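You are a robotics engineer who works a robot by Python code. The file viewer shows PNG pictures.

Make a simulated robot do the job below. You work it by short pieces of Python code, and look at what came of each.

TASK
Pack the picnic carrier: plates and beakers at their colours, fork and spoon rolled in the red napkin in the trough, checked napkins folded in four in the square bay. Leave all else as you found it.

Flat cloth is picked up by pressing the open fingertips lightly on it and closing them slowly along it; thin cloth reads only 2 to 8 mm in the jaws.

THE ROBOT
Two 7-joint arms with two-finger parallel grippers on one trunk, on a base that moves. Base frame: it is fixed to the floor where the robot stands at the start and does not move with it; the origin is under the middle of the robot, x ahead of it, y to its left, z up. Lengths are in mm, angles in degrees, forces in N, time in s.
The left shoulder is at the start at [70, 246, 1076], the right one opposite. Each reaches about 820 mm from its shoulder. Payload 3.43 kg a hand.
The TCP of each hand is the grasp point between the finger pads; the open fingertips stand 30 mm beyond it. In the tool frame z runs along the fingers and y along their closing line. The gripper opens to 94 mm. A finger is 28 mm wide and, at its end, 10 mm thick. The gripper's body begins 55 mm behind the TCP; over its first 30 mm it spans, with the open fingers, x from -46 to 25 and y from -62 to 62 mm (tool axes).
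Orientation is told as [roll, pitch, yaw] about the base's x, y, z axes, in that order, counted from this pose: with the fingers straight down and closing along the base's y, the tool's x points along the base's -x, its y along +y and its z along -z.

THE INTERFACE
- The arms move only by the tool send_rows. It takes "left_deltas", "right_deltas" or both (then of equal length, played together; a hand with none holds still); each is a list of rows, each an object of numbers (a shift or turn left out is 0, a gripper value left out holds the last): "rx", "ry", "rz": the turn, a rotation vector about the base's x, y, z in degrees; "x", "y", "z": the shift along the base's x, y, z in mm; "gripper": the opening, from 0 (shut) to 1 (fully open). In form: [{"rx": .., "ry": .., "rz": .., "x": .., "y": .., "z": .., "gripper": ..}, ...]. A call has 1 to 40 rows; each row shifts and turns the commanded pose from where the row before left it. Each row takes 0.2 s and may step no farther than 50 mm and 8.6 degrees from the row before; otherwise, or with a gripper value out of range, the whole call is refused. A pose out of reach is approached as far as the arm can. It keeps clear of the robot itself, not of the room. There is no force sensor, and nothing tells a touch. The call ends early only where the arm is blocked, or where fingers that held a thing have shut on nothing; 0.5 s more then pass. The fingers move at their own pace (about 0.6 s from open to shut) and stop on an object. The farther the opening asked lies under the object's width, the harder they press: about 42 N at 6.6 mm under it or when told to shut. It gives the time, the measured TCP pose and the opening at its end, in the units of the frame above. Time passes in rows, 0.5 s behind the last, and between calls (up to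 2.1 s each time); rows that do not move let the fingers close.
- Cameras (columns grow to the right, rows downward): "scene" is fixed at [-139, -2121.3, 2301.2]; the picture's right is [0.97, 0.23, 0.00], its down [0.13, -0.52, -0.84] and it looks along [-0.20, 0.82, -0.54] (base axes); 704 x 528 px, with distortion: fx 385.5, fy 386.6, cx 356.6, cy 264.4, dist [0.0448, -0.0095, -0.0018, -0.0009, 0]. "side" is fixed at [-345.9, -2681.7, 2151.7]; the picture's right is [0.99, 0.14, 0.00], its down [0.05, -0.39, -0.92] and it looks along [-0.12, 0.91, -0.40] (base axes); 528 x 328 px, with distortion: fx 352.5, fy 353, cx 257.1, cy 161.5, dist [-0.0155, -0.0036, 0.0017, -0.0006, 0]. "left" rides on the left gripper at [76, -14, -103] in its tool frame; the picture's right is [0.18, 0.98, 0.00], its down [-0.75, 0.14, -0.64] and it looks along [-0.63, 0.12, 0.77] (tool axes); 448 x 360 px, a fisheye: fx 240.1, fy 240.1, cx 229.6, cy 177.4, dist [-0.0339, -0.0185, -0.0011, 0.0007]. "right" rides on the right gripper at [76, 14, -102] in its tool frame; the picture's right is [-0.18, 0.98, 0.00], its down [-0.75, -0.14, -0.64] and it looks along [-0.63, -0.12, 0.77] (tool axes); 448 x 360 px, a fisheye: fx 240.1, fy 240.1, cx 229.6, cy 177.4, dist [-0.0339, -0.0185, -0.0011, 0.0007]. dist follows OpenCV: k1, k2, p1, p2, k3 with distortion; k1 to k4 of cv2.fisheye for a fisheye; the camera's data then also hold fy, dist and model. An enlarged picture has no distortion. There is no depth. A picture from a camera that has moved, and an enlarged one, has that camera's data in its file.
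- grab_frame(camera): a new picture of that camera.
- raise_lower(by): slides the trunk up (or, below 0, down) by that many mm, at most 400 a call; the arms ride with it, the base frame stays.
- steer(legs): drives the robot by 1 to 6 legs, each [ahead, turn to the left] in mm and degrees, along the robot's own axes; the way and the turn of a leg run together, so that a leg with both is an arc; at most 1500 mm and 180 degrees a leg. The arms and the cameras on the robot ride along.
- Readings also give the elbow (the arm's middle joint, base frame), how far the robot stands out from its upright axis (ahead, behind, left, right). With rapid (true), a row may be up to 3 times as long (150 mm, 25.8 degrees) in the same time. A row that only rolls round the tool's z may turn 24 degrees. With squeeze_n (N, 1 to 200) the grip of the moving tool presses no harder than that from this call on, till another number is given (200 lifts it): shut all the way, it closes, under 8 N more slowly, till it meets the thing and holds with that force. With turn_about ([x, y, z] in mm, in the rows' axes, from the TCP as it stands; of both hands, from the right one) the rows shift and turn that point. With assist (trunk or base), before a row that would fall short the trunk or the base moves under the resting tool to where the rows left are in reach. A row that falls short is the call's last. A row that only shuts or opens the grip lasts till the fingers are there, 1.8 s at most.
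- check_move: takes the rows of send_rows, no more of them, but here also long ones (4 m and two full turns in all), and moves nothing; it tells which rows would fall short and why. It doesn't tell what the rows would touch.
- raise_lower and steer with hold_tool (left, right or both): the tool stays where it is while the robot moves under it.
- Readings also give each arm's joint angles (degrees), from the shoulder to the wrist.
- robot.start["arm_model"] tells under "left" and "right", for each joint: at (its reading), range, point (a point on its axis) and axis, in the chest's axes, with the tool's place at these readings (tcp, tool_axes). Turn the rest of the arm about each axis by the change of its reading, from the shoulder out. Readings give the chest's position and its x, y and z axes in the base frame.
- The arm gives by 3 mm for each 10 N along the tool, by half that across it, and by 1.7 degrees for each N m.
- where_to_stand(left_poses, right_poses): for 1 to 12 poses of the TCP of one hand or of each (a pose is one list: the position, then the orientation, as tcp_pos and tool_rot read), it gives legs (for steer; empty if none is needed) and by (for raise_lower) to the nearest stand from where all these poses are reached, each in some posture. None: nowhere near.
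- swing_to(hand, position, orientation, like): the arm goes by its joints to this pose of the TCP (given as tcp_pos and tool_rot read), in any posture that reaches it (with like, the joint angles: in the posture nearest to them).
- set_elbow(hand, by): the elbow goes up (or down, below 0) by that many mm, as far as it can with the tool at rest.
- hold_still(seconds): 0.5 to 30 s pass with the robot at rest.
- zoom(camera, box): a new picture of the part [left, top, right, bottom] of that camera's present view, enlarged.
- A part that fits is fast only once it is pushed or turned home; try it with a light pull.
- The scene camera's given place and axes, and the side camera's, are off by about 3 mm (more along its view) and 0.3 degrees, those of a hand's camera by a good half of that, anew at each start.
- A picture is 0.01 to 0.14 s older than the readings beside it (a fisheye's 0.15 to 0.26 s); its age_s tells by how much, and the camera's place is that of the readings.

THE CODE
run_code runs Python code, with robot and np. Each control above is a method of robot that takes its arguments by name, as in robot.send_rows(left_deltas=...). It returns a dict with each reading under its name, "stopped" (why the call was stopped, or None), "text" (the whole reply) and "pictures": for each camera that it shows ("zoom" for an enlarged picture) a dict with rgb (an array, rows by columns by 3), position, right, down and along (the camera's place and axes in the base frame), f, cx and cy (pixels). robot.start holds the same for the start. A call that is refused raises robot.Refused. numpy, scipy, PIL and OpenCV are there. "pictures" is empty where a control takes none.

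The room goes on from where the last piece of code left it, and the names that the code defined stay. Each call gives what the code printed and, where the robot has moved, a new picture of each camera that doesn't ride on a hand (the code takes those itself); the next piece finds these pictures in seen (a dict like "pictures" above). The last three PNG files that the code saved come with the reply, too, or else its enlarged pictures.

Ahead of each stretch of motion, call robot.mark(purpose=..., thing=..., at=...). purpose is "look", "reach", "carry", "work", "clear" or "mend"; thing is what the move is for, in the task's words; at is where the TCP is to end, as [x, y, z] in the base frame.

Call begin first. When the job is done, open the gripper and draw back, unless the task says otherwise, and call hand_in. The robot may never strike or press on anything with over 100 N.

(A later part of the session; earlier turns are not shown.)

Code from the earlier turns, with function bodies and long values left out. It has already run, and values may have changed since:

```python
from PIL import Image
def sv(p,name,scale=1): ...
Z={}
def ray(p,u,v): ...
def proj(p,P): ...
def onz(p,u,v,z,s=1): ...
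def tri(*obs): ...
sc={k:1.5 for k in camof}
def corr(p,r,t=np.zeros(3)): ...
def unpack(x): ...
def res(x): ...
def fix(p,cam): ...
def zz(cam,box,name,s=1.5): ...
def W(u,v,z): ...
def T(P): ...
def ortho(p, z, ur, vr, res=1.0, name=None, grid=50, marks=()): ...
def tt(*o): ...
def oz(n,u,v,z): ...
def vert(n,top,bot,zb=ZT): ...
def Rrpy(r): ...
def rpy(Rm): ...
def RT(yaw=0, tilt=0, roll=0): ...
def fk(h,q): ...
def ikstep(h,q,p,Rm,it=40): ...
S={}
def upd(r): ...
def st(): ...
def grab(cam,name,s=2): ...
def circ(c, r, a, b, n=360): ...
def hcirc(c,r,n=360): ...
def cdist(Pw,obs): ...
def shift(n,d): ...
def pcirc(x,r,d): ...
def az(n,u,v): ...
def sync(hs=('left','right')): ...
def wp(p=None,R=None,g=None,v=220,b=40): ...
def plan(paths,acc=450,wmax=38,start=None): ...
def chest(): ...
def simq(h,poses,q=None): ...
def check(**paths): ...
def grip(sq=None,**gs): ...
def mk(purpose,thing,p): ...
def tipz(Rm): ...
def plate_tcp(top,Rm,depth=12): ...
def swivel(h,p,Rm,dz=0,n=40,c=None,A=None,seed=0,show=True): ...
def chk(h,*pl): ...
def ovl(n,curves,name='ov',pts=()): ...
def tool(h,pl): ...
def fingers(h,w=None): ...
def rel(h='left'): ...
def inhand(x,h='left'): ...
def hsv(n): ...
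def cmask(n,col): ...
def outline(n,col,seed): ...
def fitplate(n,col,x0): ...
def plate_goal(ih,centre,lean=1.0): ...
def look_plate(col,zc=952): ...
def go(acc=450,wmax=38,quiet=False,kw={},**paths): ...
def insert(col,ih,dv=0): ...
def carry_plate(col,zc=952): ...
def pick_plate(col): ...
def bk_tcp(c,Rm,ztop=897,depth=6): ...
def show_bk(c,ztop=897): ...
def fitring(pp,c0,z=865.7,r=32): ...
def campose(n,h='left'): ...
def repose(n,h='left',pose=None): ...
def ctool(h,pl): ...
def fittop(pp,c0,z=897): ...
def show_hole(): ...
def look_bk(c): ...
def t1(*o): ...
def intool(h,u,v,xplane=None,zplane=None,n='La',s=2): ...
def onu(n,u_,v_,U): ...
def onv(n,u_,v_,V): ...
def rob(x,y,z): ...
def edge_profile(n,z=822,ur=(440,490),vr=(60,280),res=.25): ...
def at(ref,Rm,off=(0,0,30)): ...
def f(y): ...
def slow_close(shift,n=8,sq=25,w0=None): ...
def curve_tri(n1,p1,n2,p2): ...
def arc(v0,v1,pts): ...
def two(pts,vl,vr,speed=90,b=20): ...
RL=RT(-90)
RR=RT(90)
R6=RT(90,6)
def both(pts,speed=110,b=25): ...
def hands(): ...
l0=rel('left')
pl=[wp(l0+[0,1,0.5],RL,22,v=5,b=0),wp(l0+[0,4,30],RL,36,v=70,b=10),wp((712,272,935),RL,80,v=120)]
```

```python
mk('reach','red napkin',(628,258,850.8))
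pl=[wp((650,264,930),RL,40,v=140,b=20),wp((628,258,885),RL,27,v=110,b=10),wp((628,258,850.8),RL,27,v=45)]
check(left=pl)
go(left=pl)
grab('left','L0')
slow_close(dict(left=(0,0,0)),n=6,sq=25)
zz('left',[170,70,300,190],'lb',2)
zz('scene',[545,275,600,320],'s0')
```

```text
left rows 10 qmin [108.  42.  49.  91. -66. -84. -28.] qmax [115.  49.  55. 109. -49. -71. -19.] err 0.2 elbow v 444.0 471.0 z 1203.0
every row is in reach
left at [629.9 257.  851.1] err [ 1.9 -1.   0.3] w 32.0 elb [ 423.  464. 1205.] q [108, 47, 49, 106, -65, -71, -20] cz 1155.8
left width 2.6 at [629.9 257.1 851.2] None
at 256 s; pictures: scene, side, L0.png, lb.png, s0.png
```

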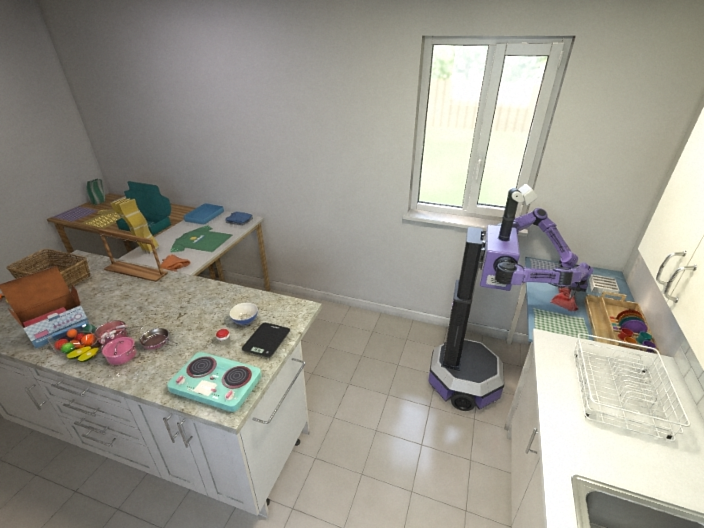

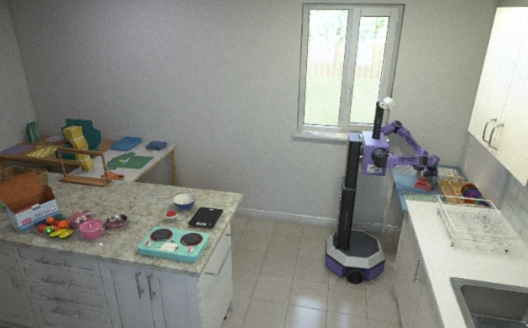

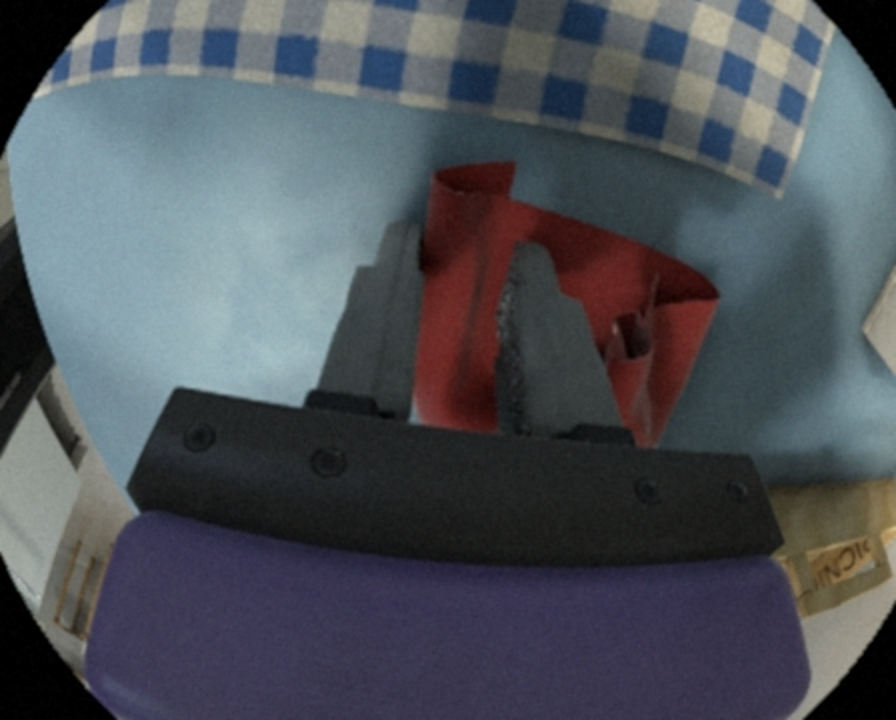

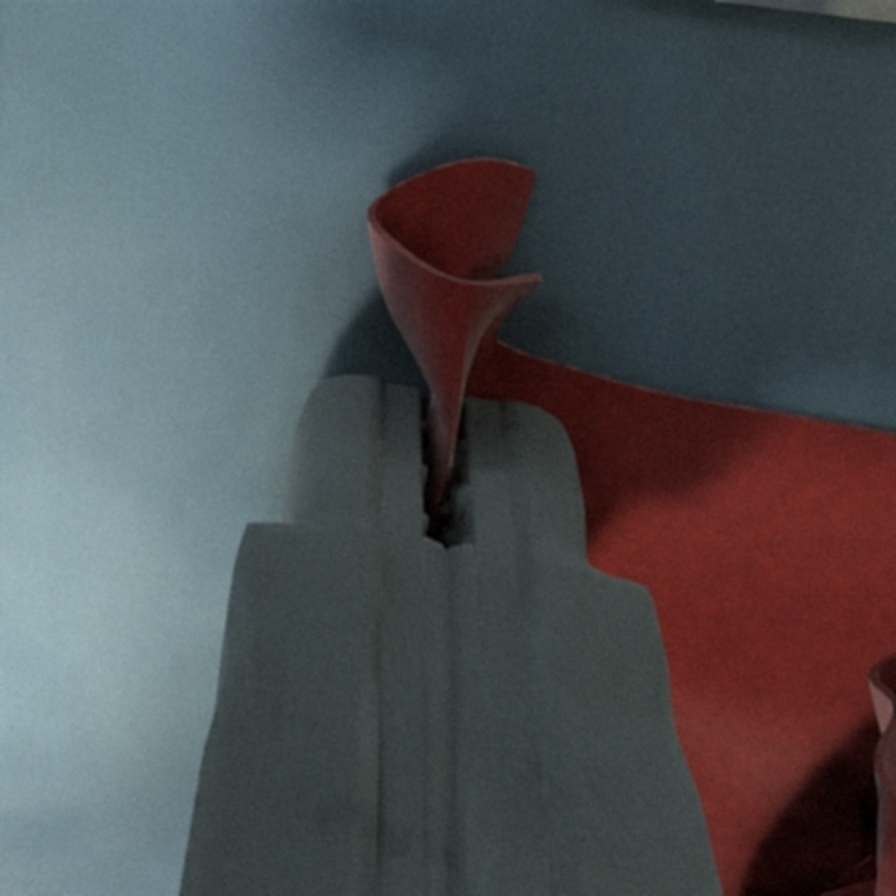

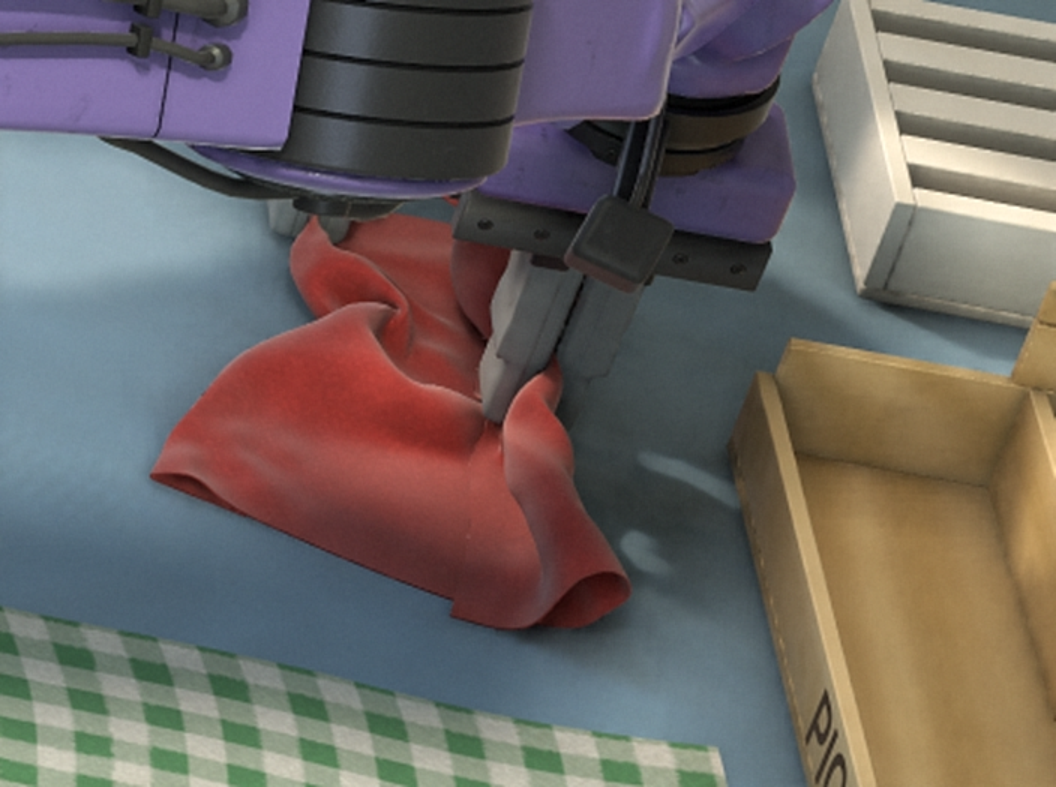

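```python
mk('work','roll fork and spoon in the red napkin',(593,260,856))
pl=[wp((622,258,856),RL,v=35,b=3),wp((593,260,856),RL,v=40)]
go(left=pl)
grab('left','L0')
zz('scene',[545,275,600,320],'s0')
zz('side',[400,165,445,196],'sd')
print(S['right_gripper_width'])
```

```text
left at [595.5 259.6 854.7] err [ 2.5 -0.4 -1.3] w 2.6 elb [ 401.  483. 1206.] q [110, 52, 47, 115, -70, -72, -15] cz 1156.9
6.1
at 261 s; pictures: scene, side, L0.png, s0.png, sd.png
```

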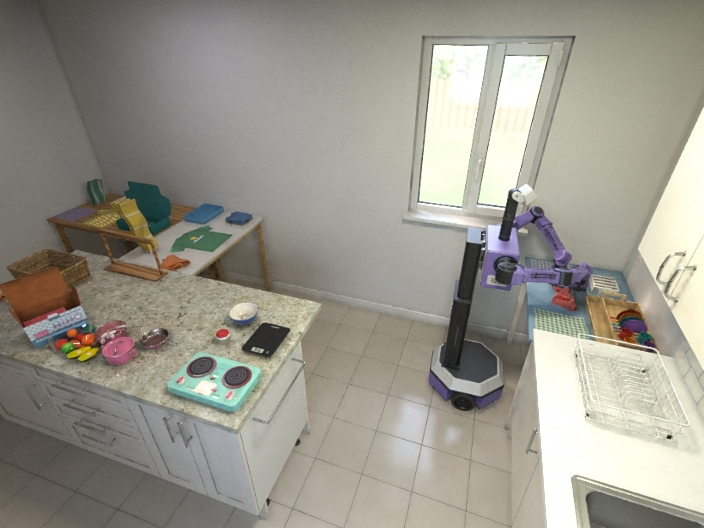

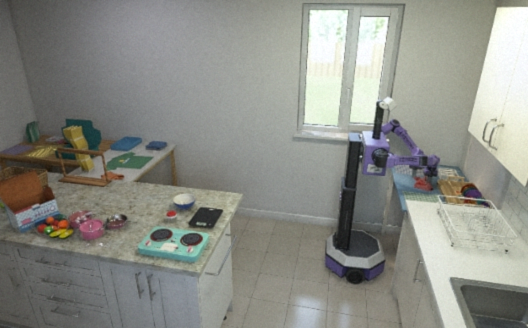

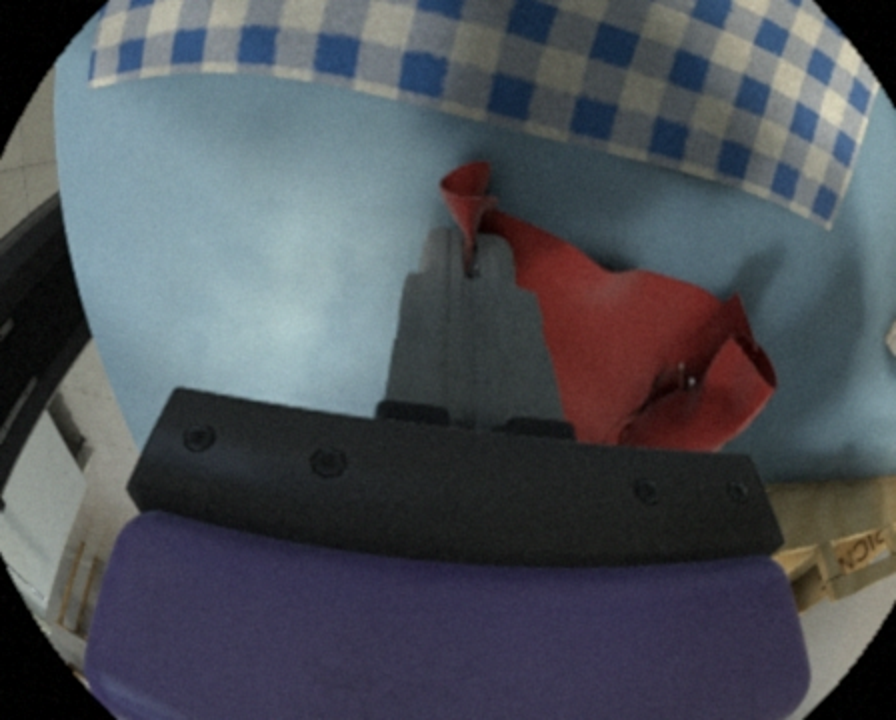

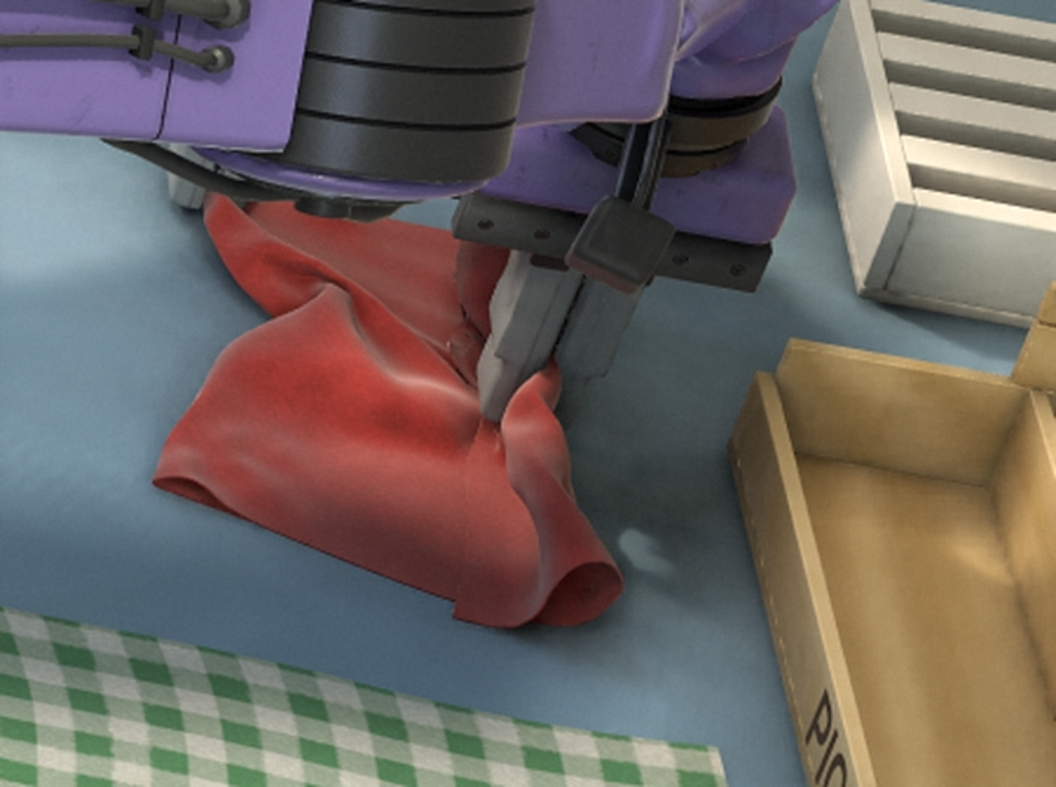

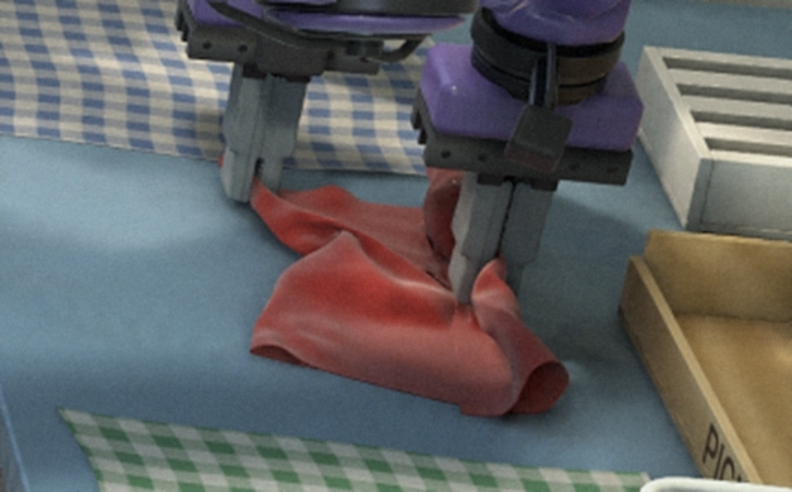

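```python
zz('left',[295,130,405,230],'lb',2)
zz('scene',[545,280,595,318],'sx')
a=ortho(Z['sx'],823,(520,760),(-10,320),0.4,'oa',grid=20)
zz('right',[140,0,260,120],'rb',2)
sv(Z['lb'],'lb.png',2); Image.open('oa.png').save('oa2.png'); sv(Z['rb'],'rb.png',2)
```

```text
at 261 s; pictures: lb.png, oa2.png, rb.png
```

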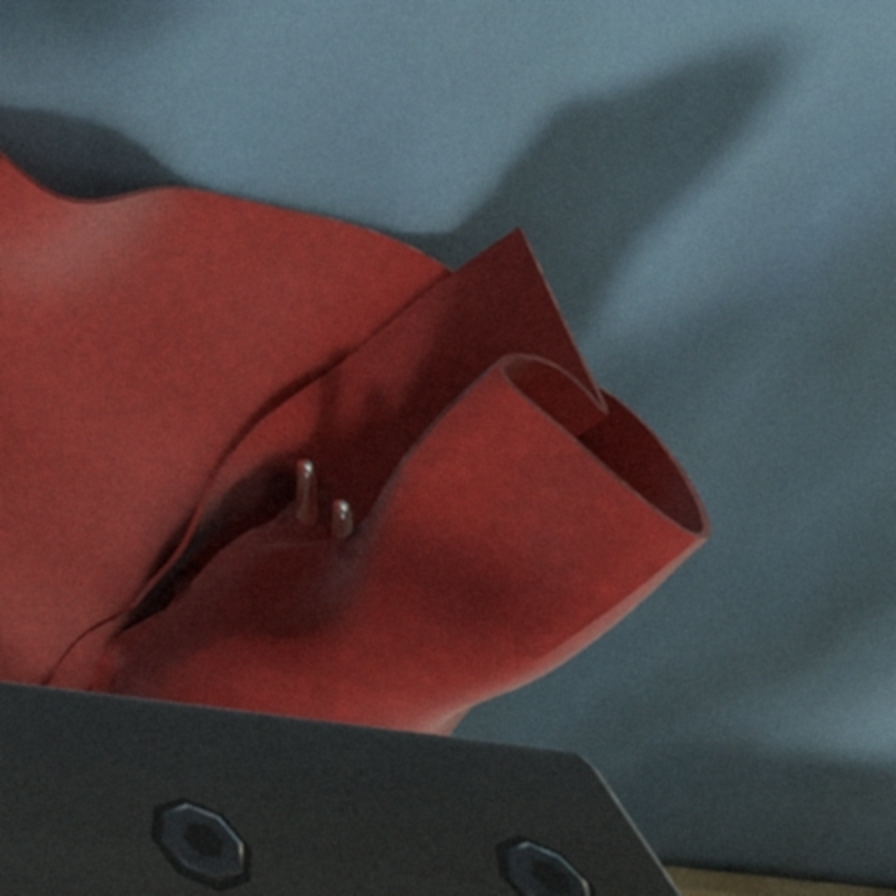

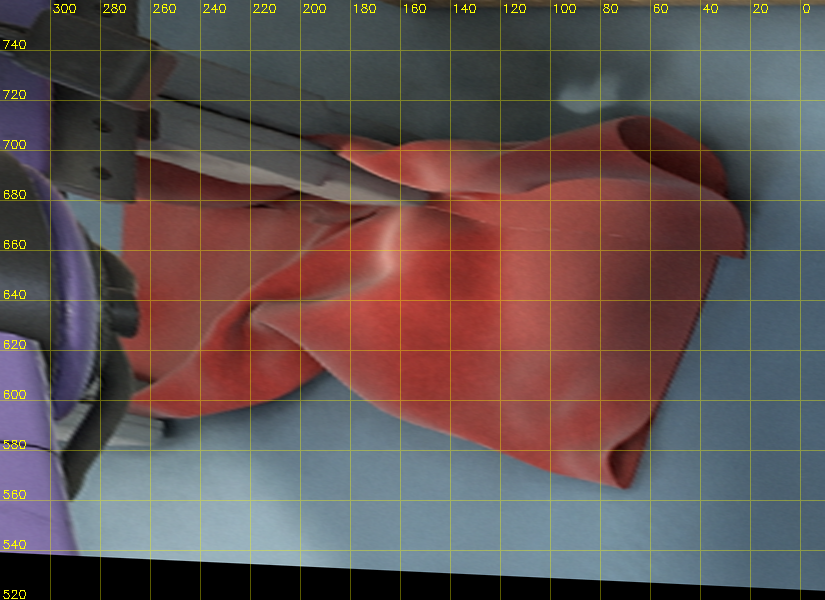

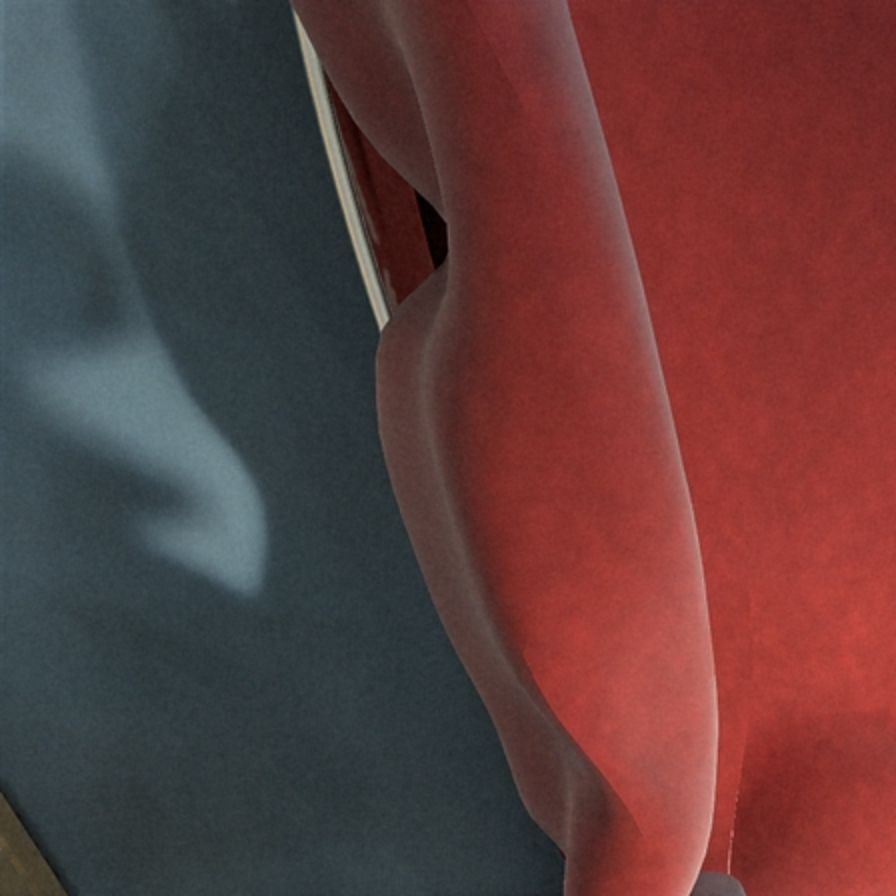

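```python
mk('clear','fork and spoon in the red napkin',(690,75,925))
r0=rel('right')
pr=[wp(r0+[0,0,-4],R6,v=20,b=0)]
go(right=pr)
pr=[wp(r0+[0,0,-3.5],R6,24,v=1.2,b=0),wp(r0+[0,-4,35],R6,34,v=70,b=12),wp((700,80,930),RR,60,v=120)]
check(right=pr)
go(right=pr)
grab('right','R0')
zz('scene',[545,275,600,320],'s0')
grab('left','L0')
```

```text
right at [690.5 144.9 857.2] err [-1.5  0.   0.2] w 6.1 elb [ 530. -154. 1143.] q [89, -8, 69, 56, -53, -79, -4] cz 1156.9
right rows 14 qmin [ 89.  -8.  69.  56. -53. -89.  -4.] qmax [100.   2.  70.  68. -46. -79.   1.] err 0.2 elbow v -203.0 -152.0 z 1143.0
every row is in reach
right at [700.3  79.4 929.1] err [ 0.3 -0.6 -0.9] w 59.8 elb [ 538. -206. 1194.] q [99, 3, 70, 69, -47, -90, 2] cz 1156.8
at 266 s; pictures: scene, side, R0.png, s0.png, L0.png
```

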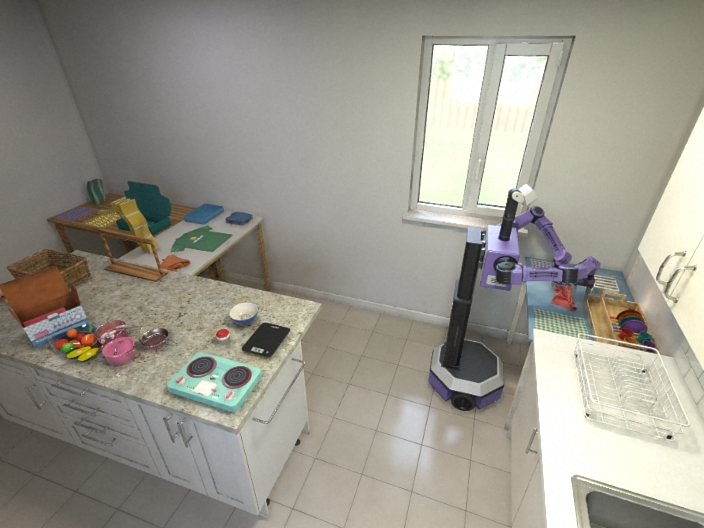

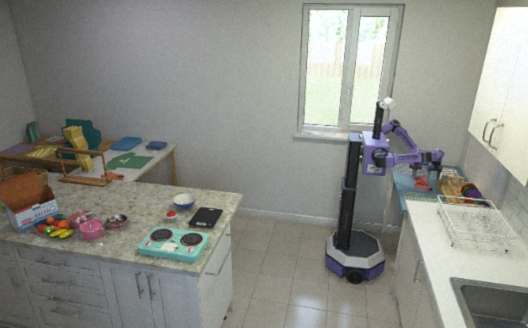

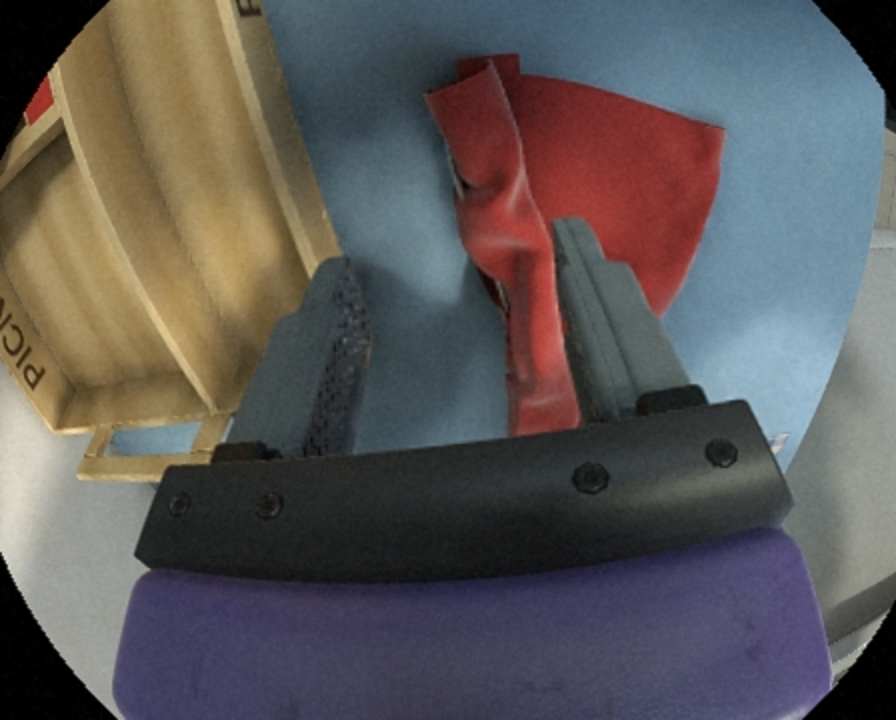

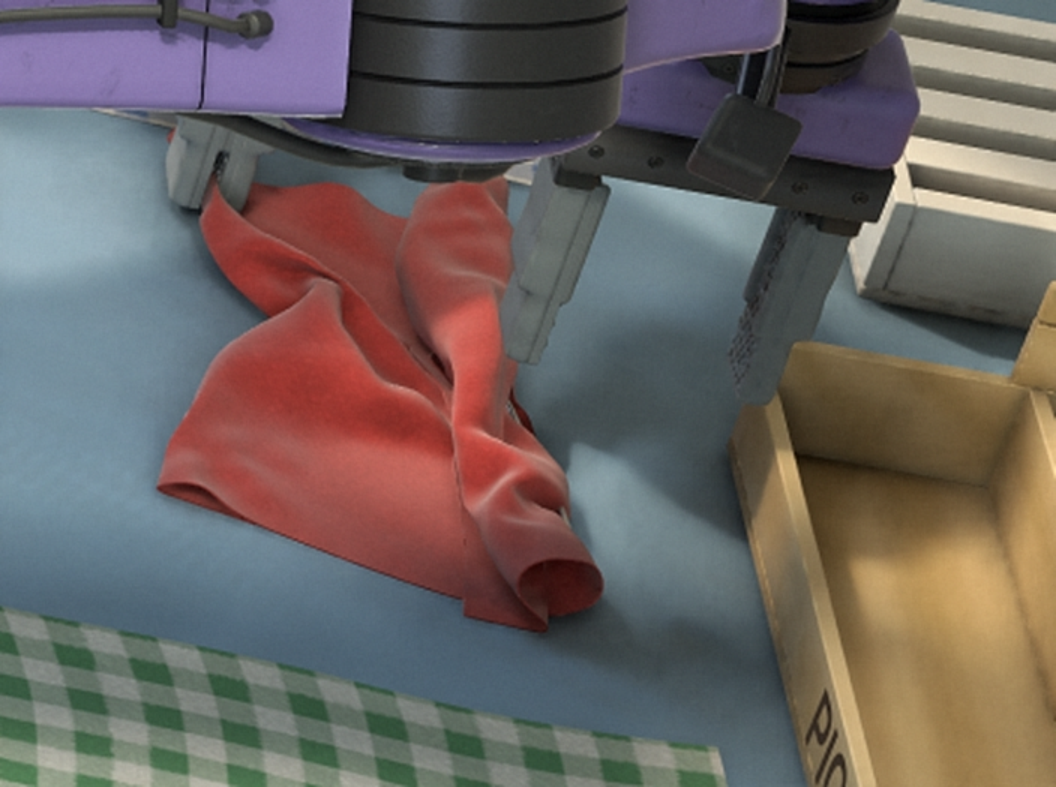

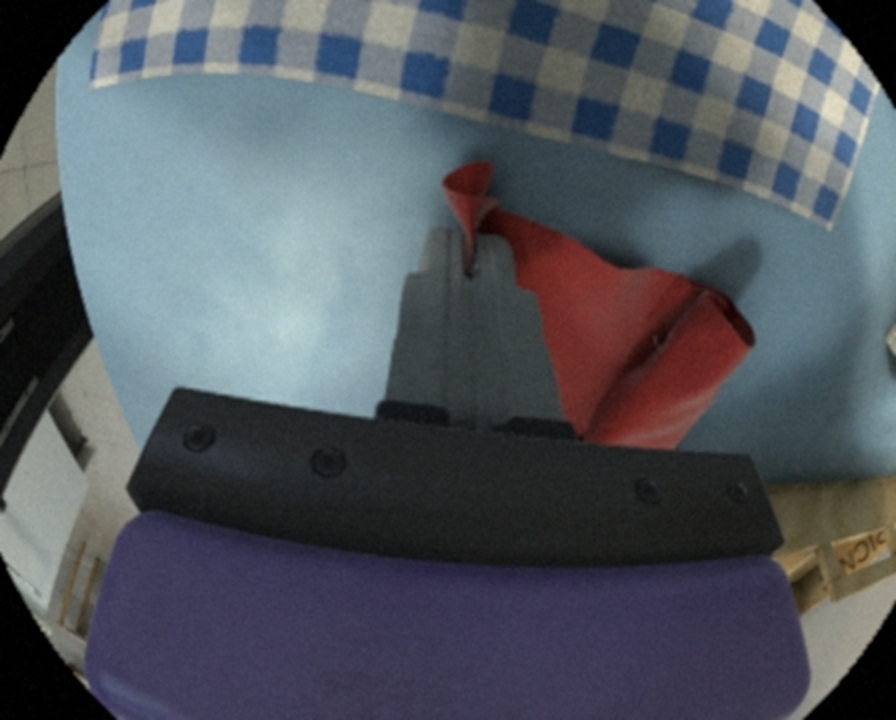

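```python
zz('right',[195,20,295,120],'rb',2)
zz('right',[210,105,310,220],'rc',2); sc['rc']=2
zz('scene',[562,288,590,312],'s0')
```

```text
at 266 s; pictures: rb.png, rc.png, s0.png
```

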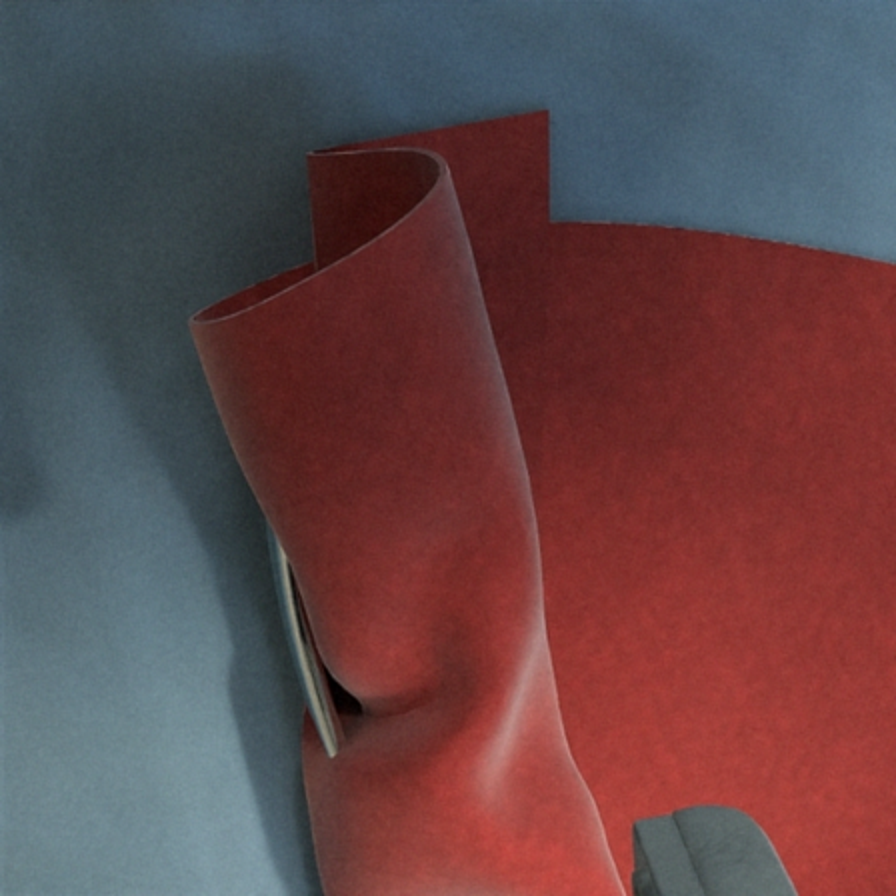

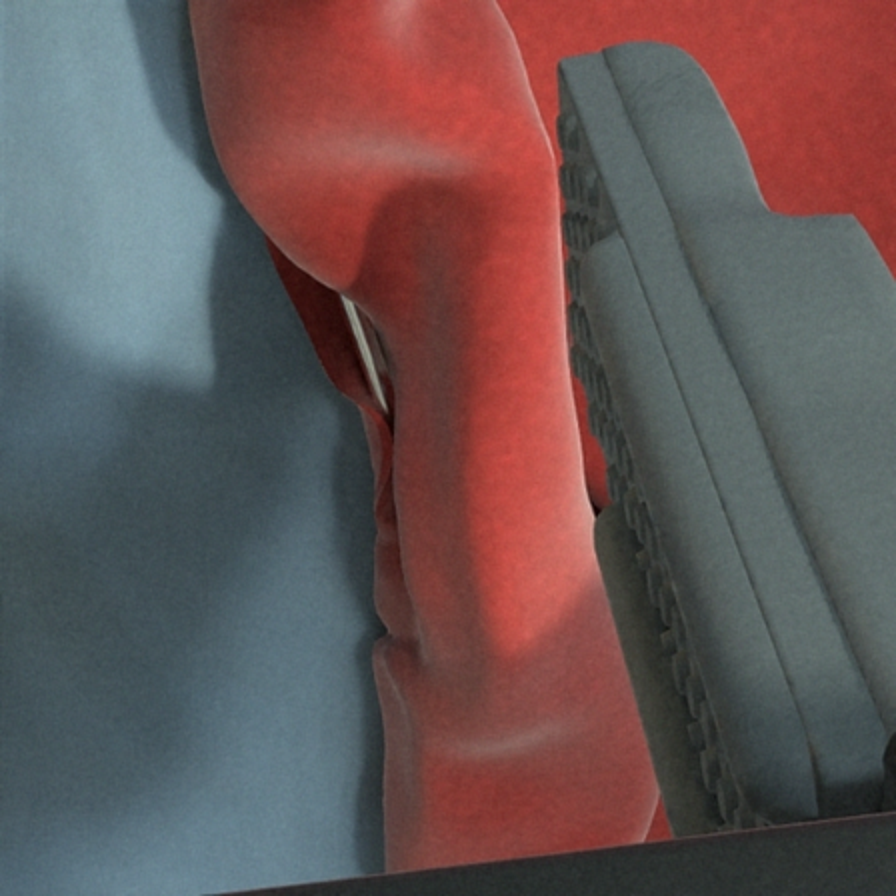

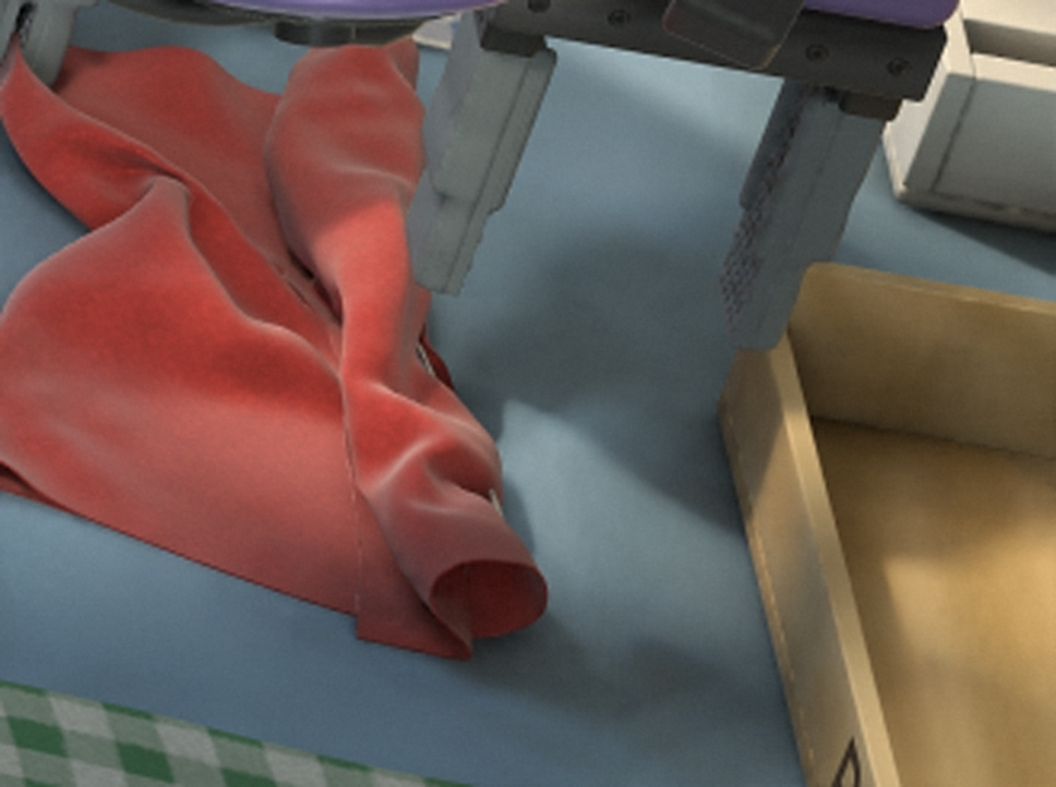

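```python
repose('R0','right',(np.array(S['right_tcp_pos']),Rrpy(S['right_tool_rot'])))
ortho(Z['R0'],824,(530,750),(-10,240),0.3,'ob',grid=20)
R73=RT(75)
pr=[wp((640,88,925),RT(80),36,v=140,b=20),wp((580,92,885),R73,31,v=120,b=12),wp((580,92,850.8),R73,31,v=45)]
check(right=pr)
```

```text
right rows 11 qmin [100.   2.  61.  71. -59. -89.   4.] qmax [104.   5.  70.  93. -47. -73.  33.] err 0.2 elbow v -215.0 -203.0 z 1195.0
every row is in reach
at 266 s; pictures: scene, side, ob.png
```

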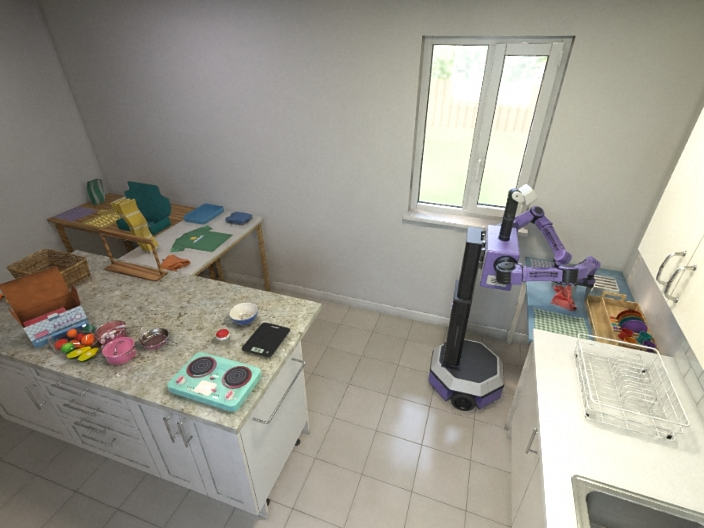

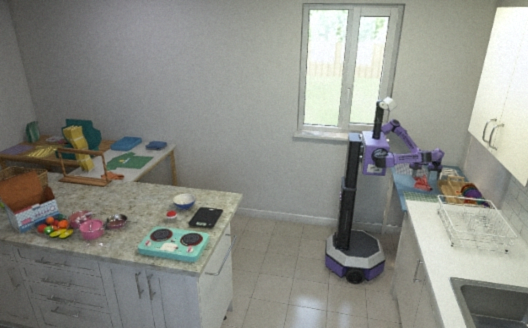

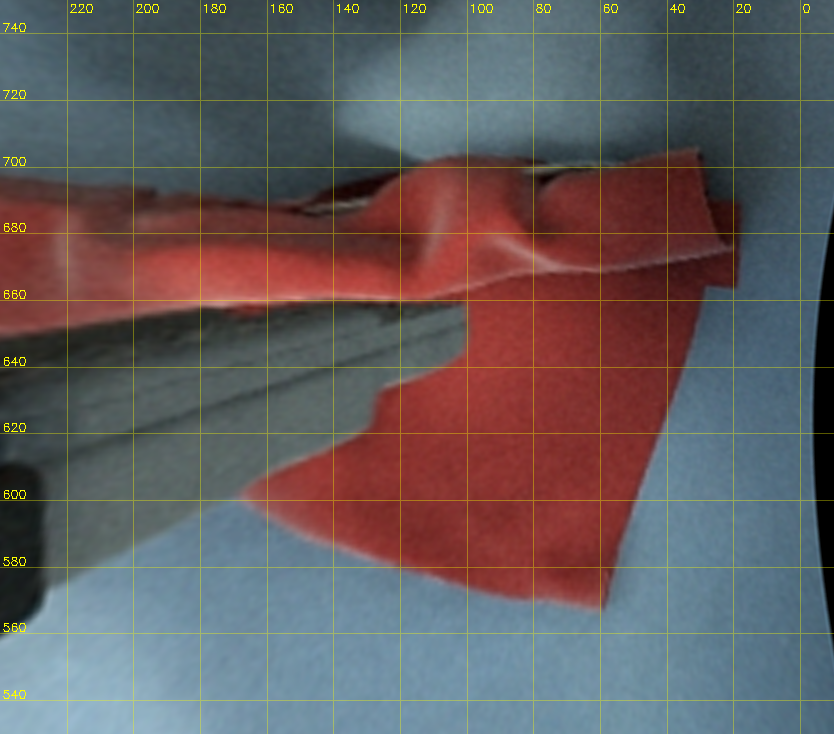

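```python
R80=RT(80)
mk('reach','red napkin',(580,82,850.8))
pr=[wp((640,82,925),RT(84),34,v=130,b=20),wp((580,82,885),R80,30,v=110,b=12),wp((580,82,850.8),R80,30,v=45)]
go(right=pr)
grab('right','R0')
slow_close(dict(right=(0,0,0)),n=6,sq=25)
zz('right',[150,60,290,190],'rb',2)
zz('scene',[540,275,595,320],'s0')
```

```text
right at [580.2  81.8 851.7] err [ 0.2 -0.2  0.9] w 28.8 elb [ 539. -213. 1196.] q [101, 4, 61, 94, -60, -73, 28] cz 1156.8
right width 2.9 at [580.   81.8 851.7] None
at 273 s; pictures: scene, side, R0.png, rb.png, s0.png
```

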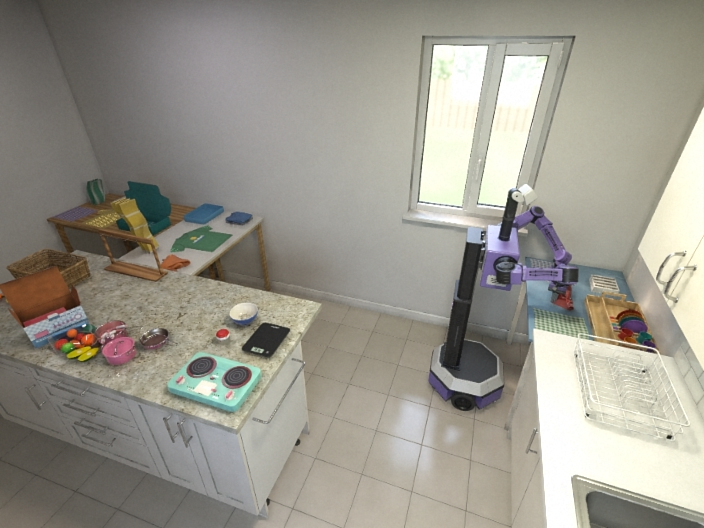

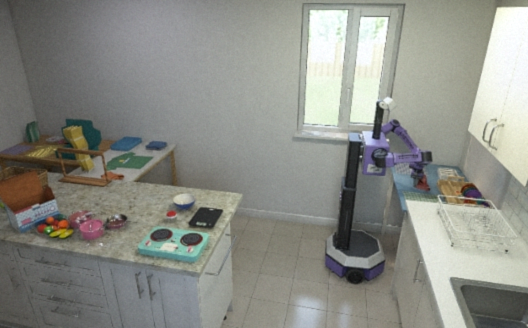

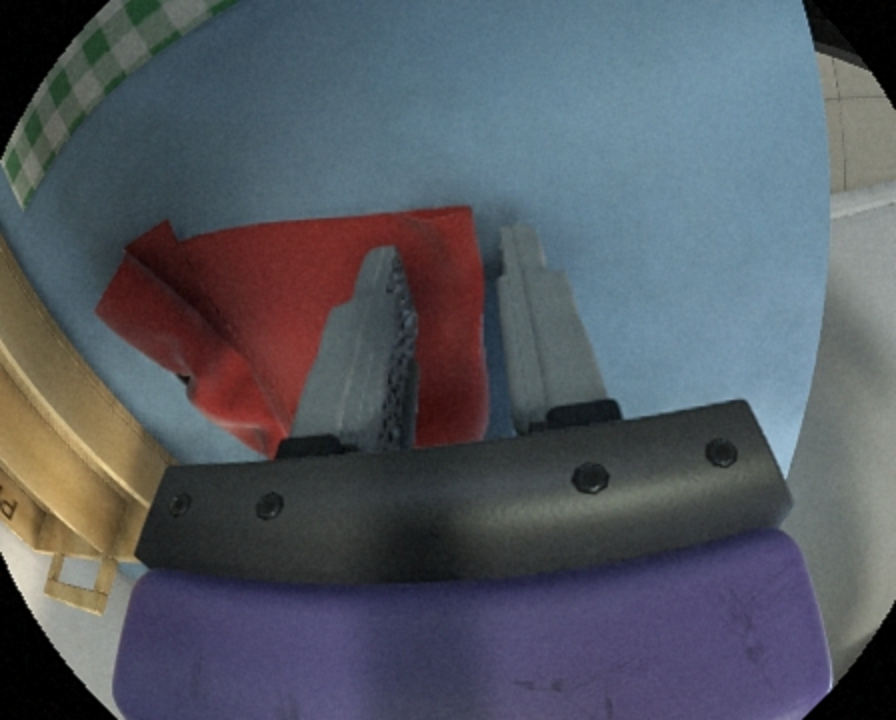

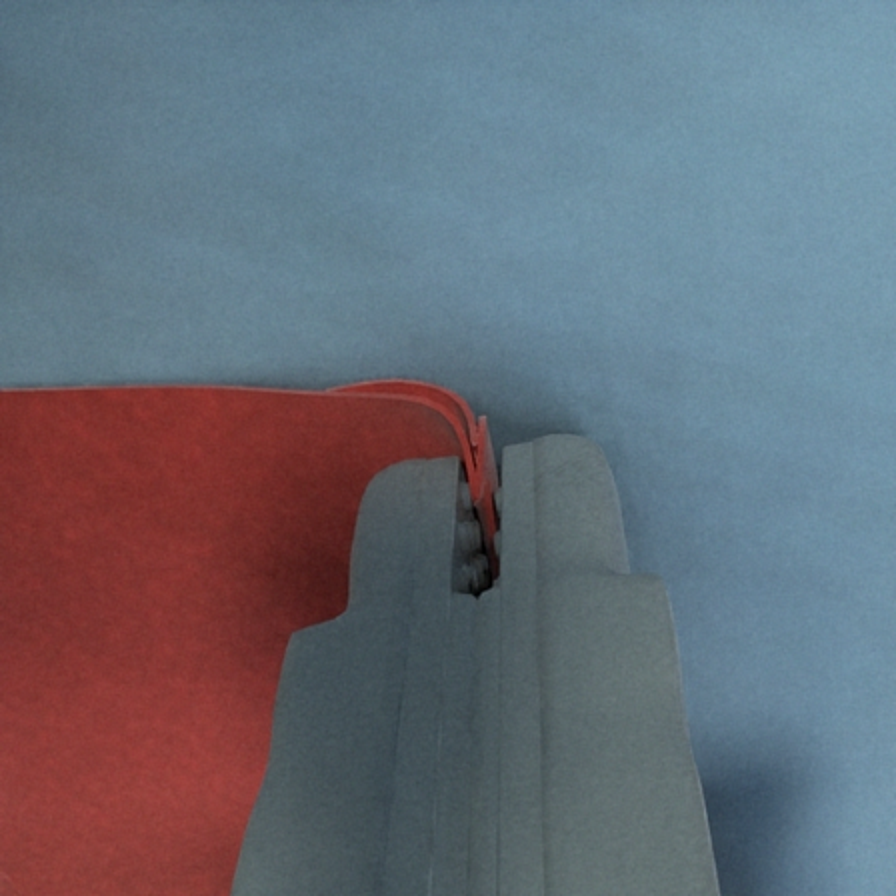

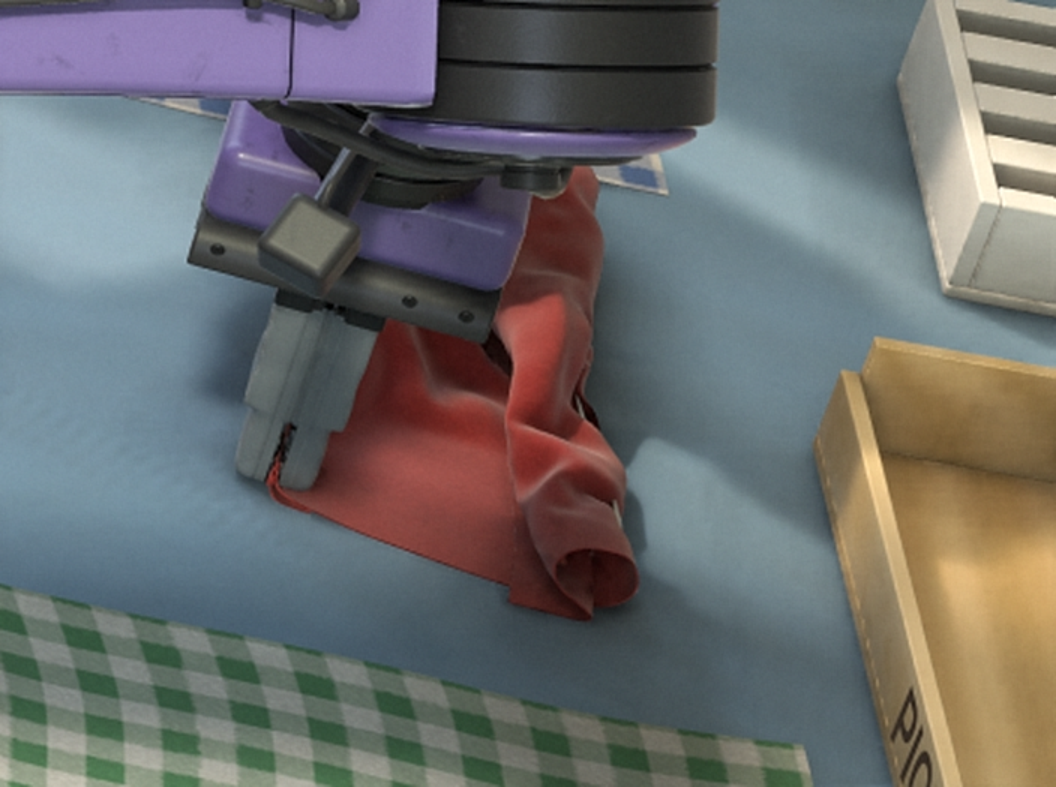

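```python
mk('work','roll fork and spoon in the red napkin',(535,36,858))
pl=[wp((592,257,857),RL,v=50,b=5),wp((580,249,858),RL,v=50,b=10),wp((538,248,858),RL,v=50)]
pr=[wp((581,72,856),RT(82),v=50,b=5),wp((577,38,858),RR,v=50,b=10),wp((535,36,858),RR,v=50)]
check(right=pr,left=pl)
go(right=pr,left=pl)
zz('scene',[530,275,595,320],'s0')
grab('left','L0'); grab('right','R0')
sv(Z['s0'],'s0.png',1.5); zz('side',[395,165,445,196],'sd'); hands()
```

```text
right rows 10 qmin [101.   5.  60.  95. -66. -73.  19.] qmax [104.  13.  61. 110. -60. -71.  26.] err 0.2 elbow v -258.0 -219.0 z 1199.0
left rows 10 qmin [111.  52.  44. 115. -75. -73. -15.] qmax [114.  57.  47. 127. -69. -72.  -6.] err 0.2 elbow v 482.0 497.0 z 1207.0
every row is in reach
right at [535.4  36.  857.7] err [ 0.4  0.  -0.3] w 2.9 elb [ 537. -259. 1210.] q [104, 13, 60, 110, -66, -71, 26] cz 1155.6
left at [539.6 246.6 856.8] err [ 1.6 -1.4 -1.2] w 2.6 elb [ 381.  496. 1207.] q [114, 56, 44, 127, -75, -72, -6] cz 1155.6
at 275 s; pictures: scene, side, s0.png, sd.png, both.png
```

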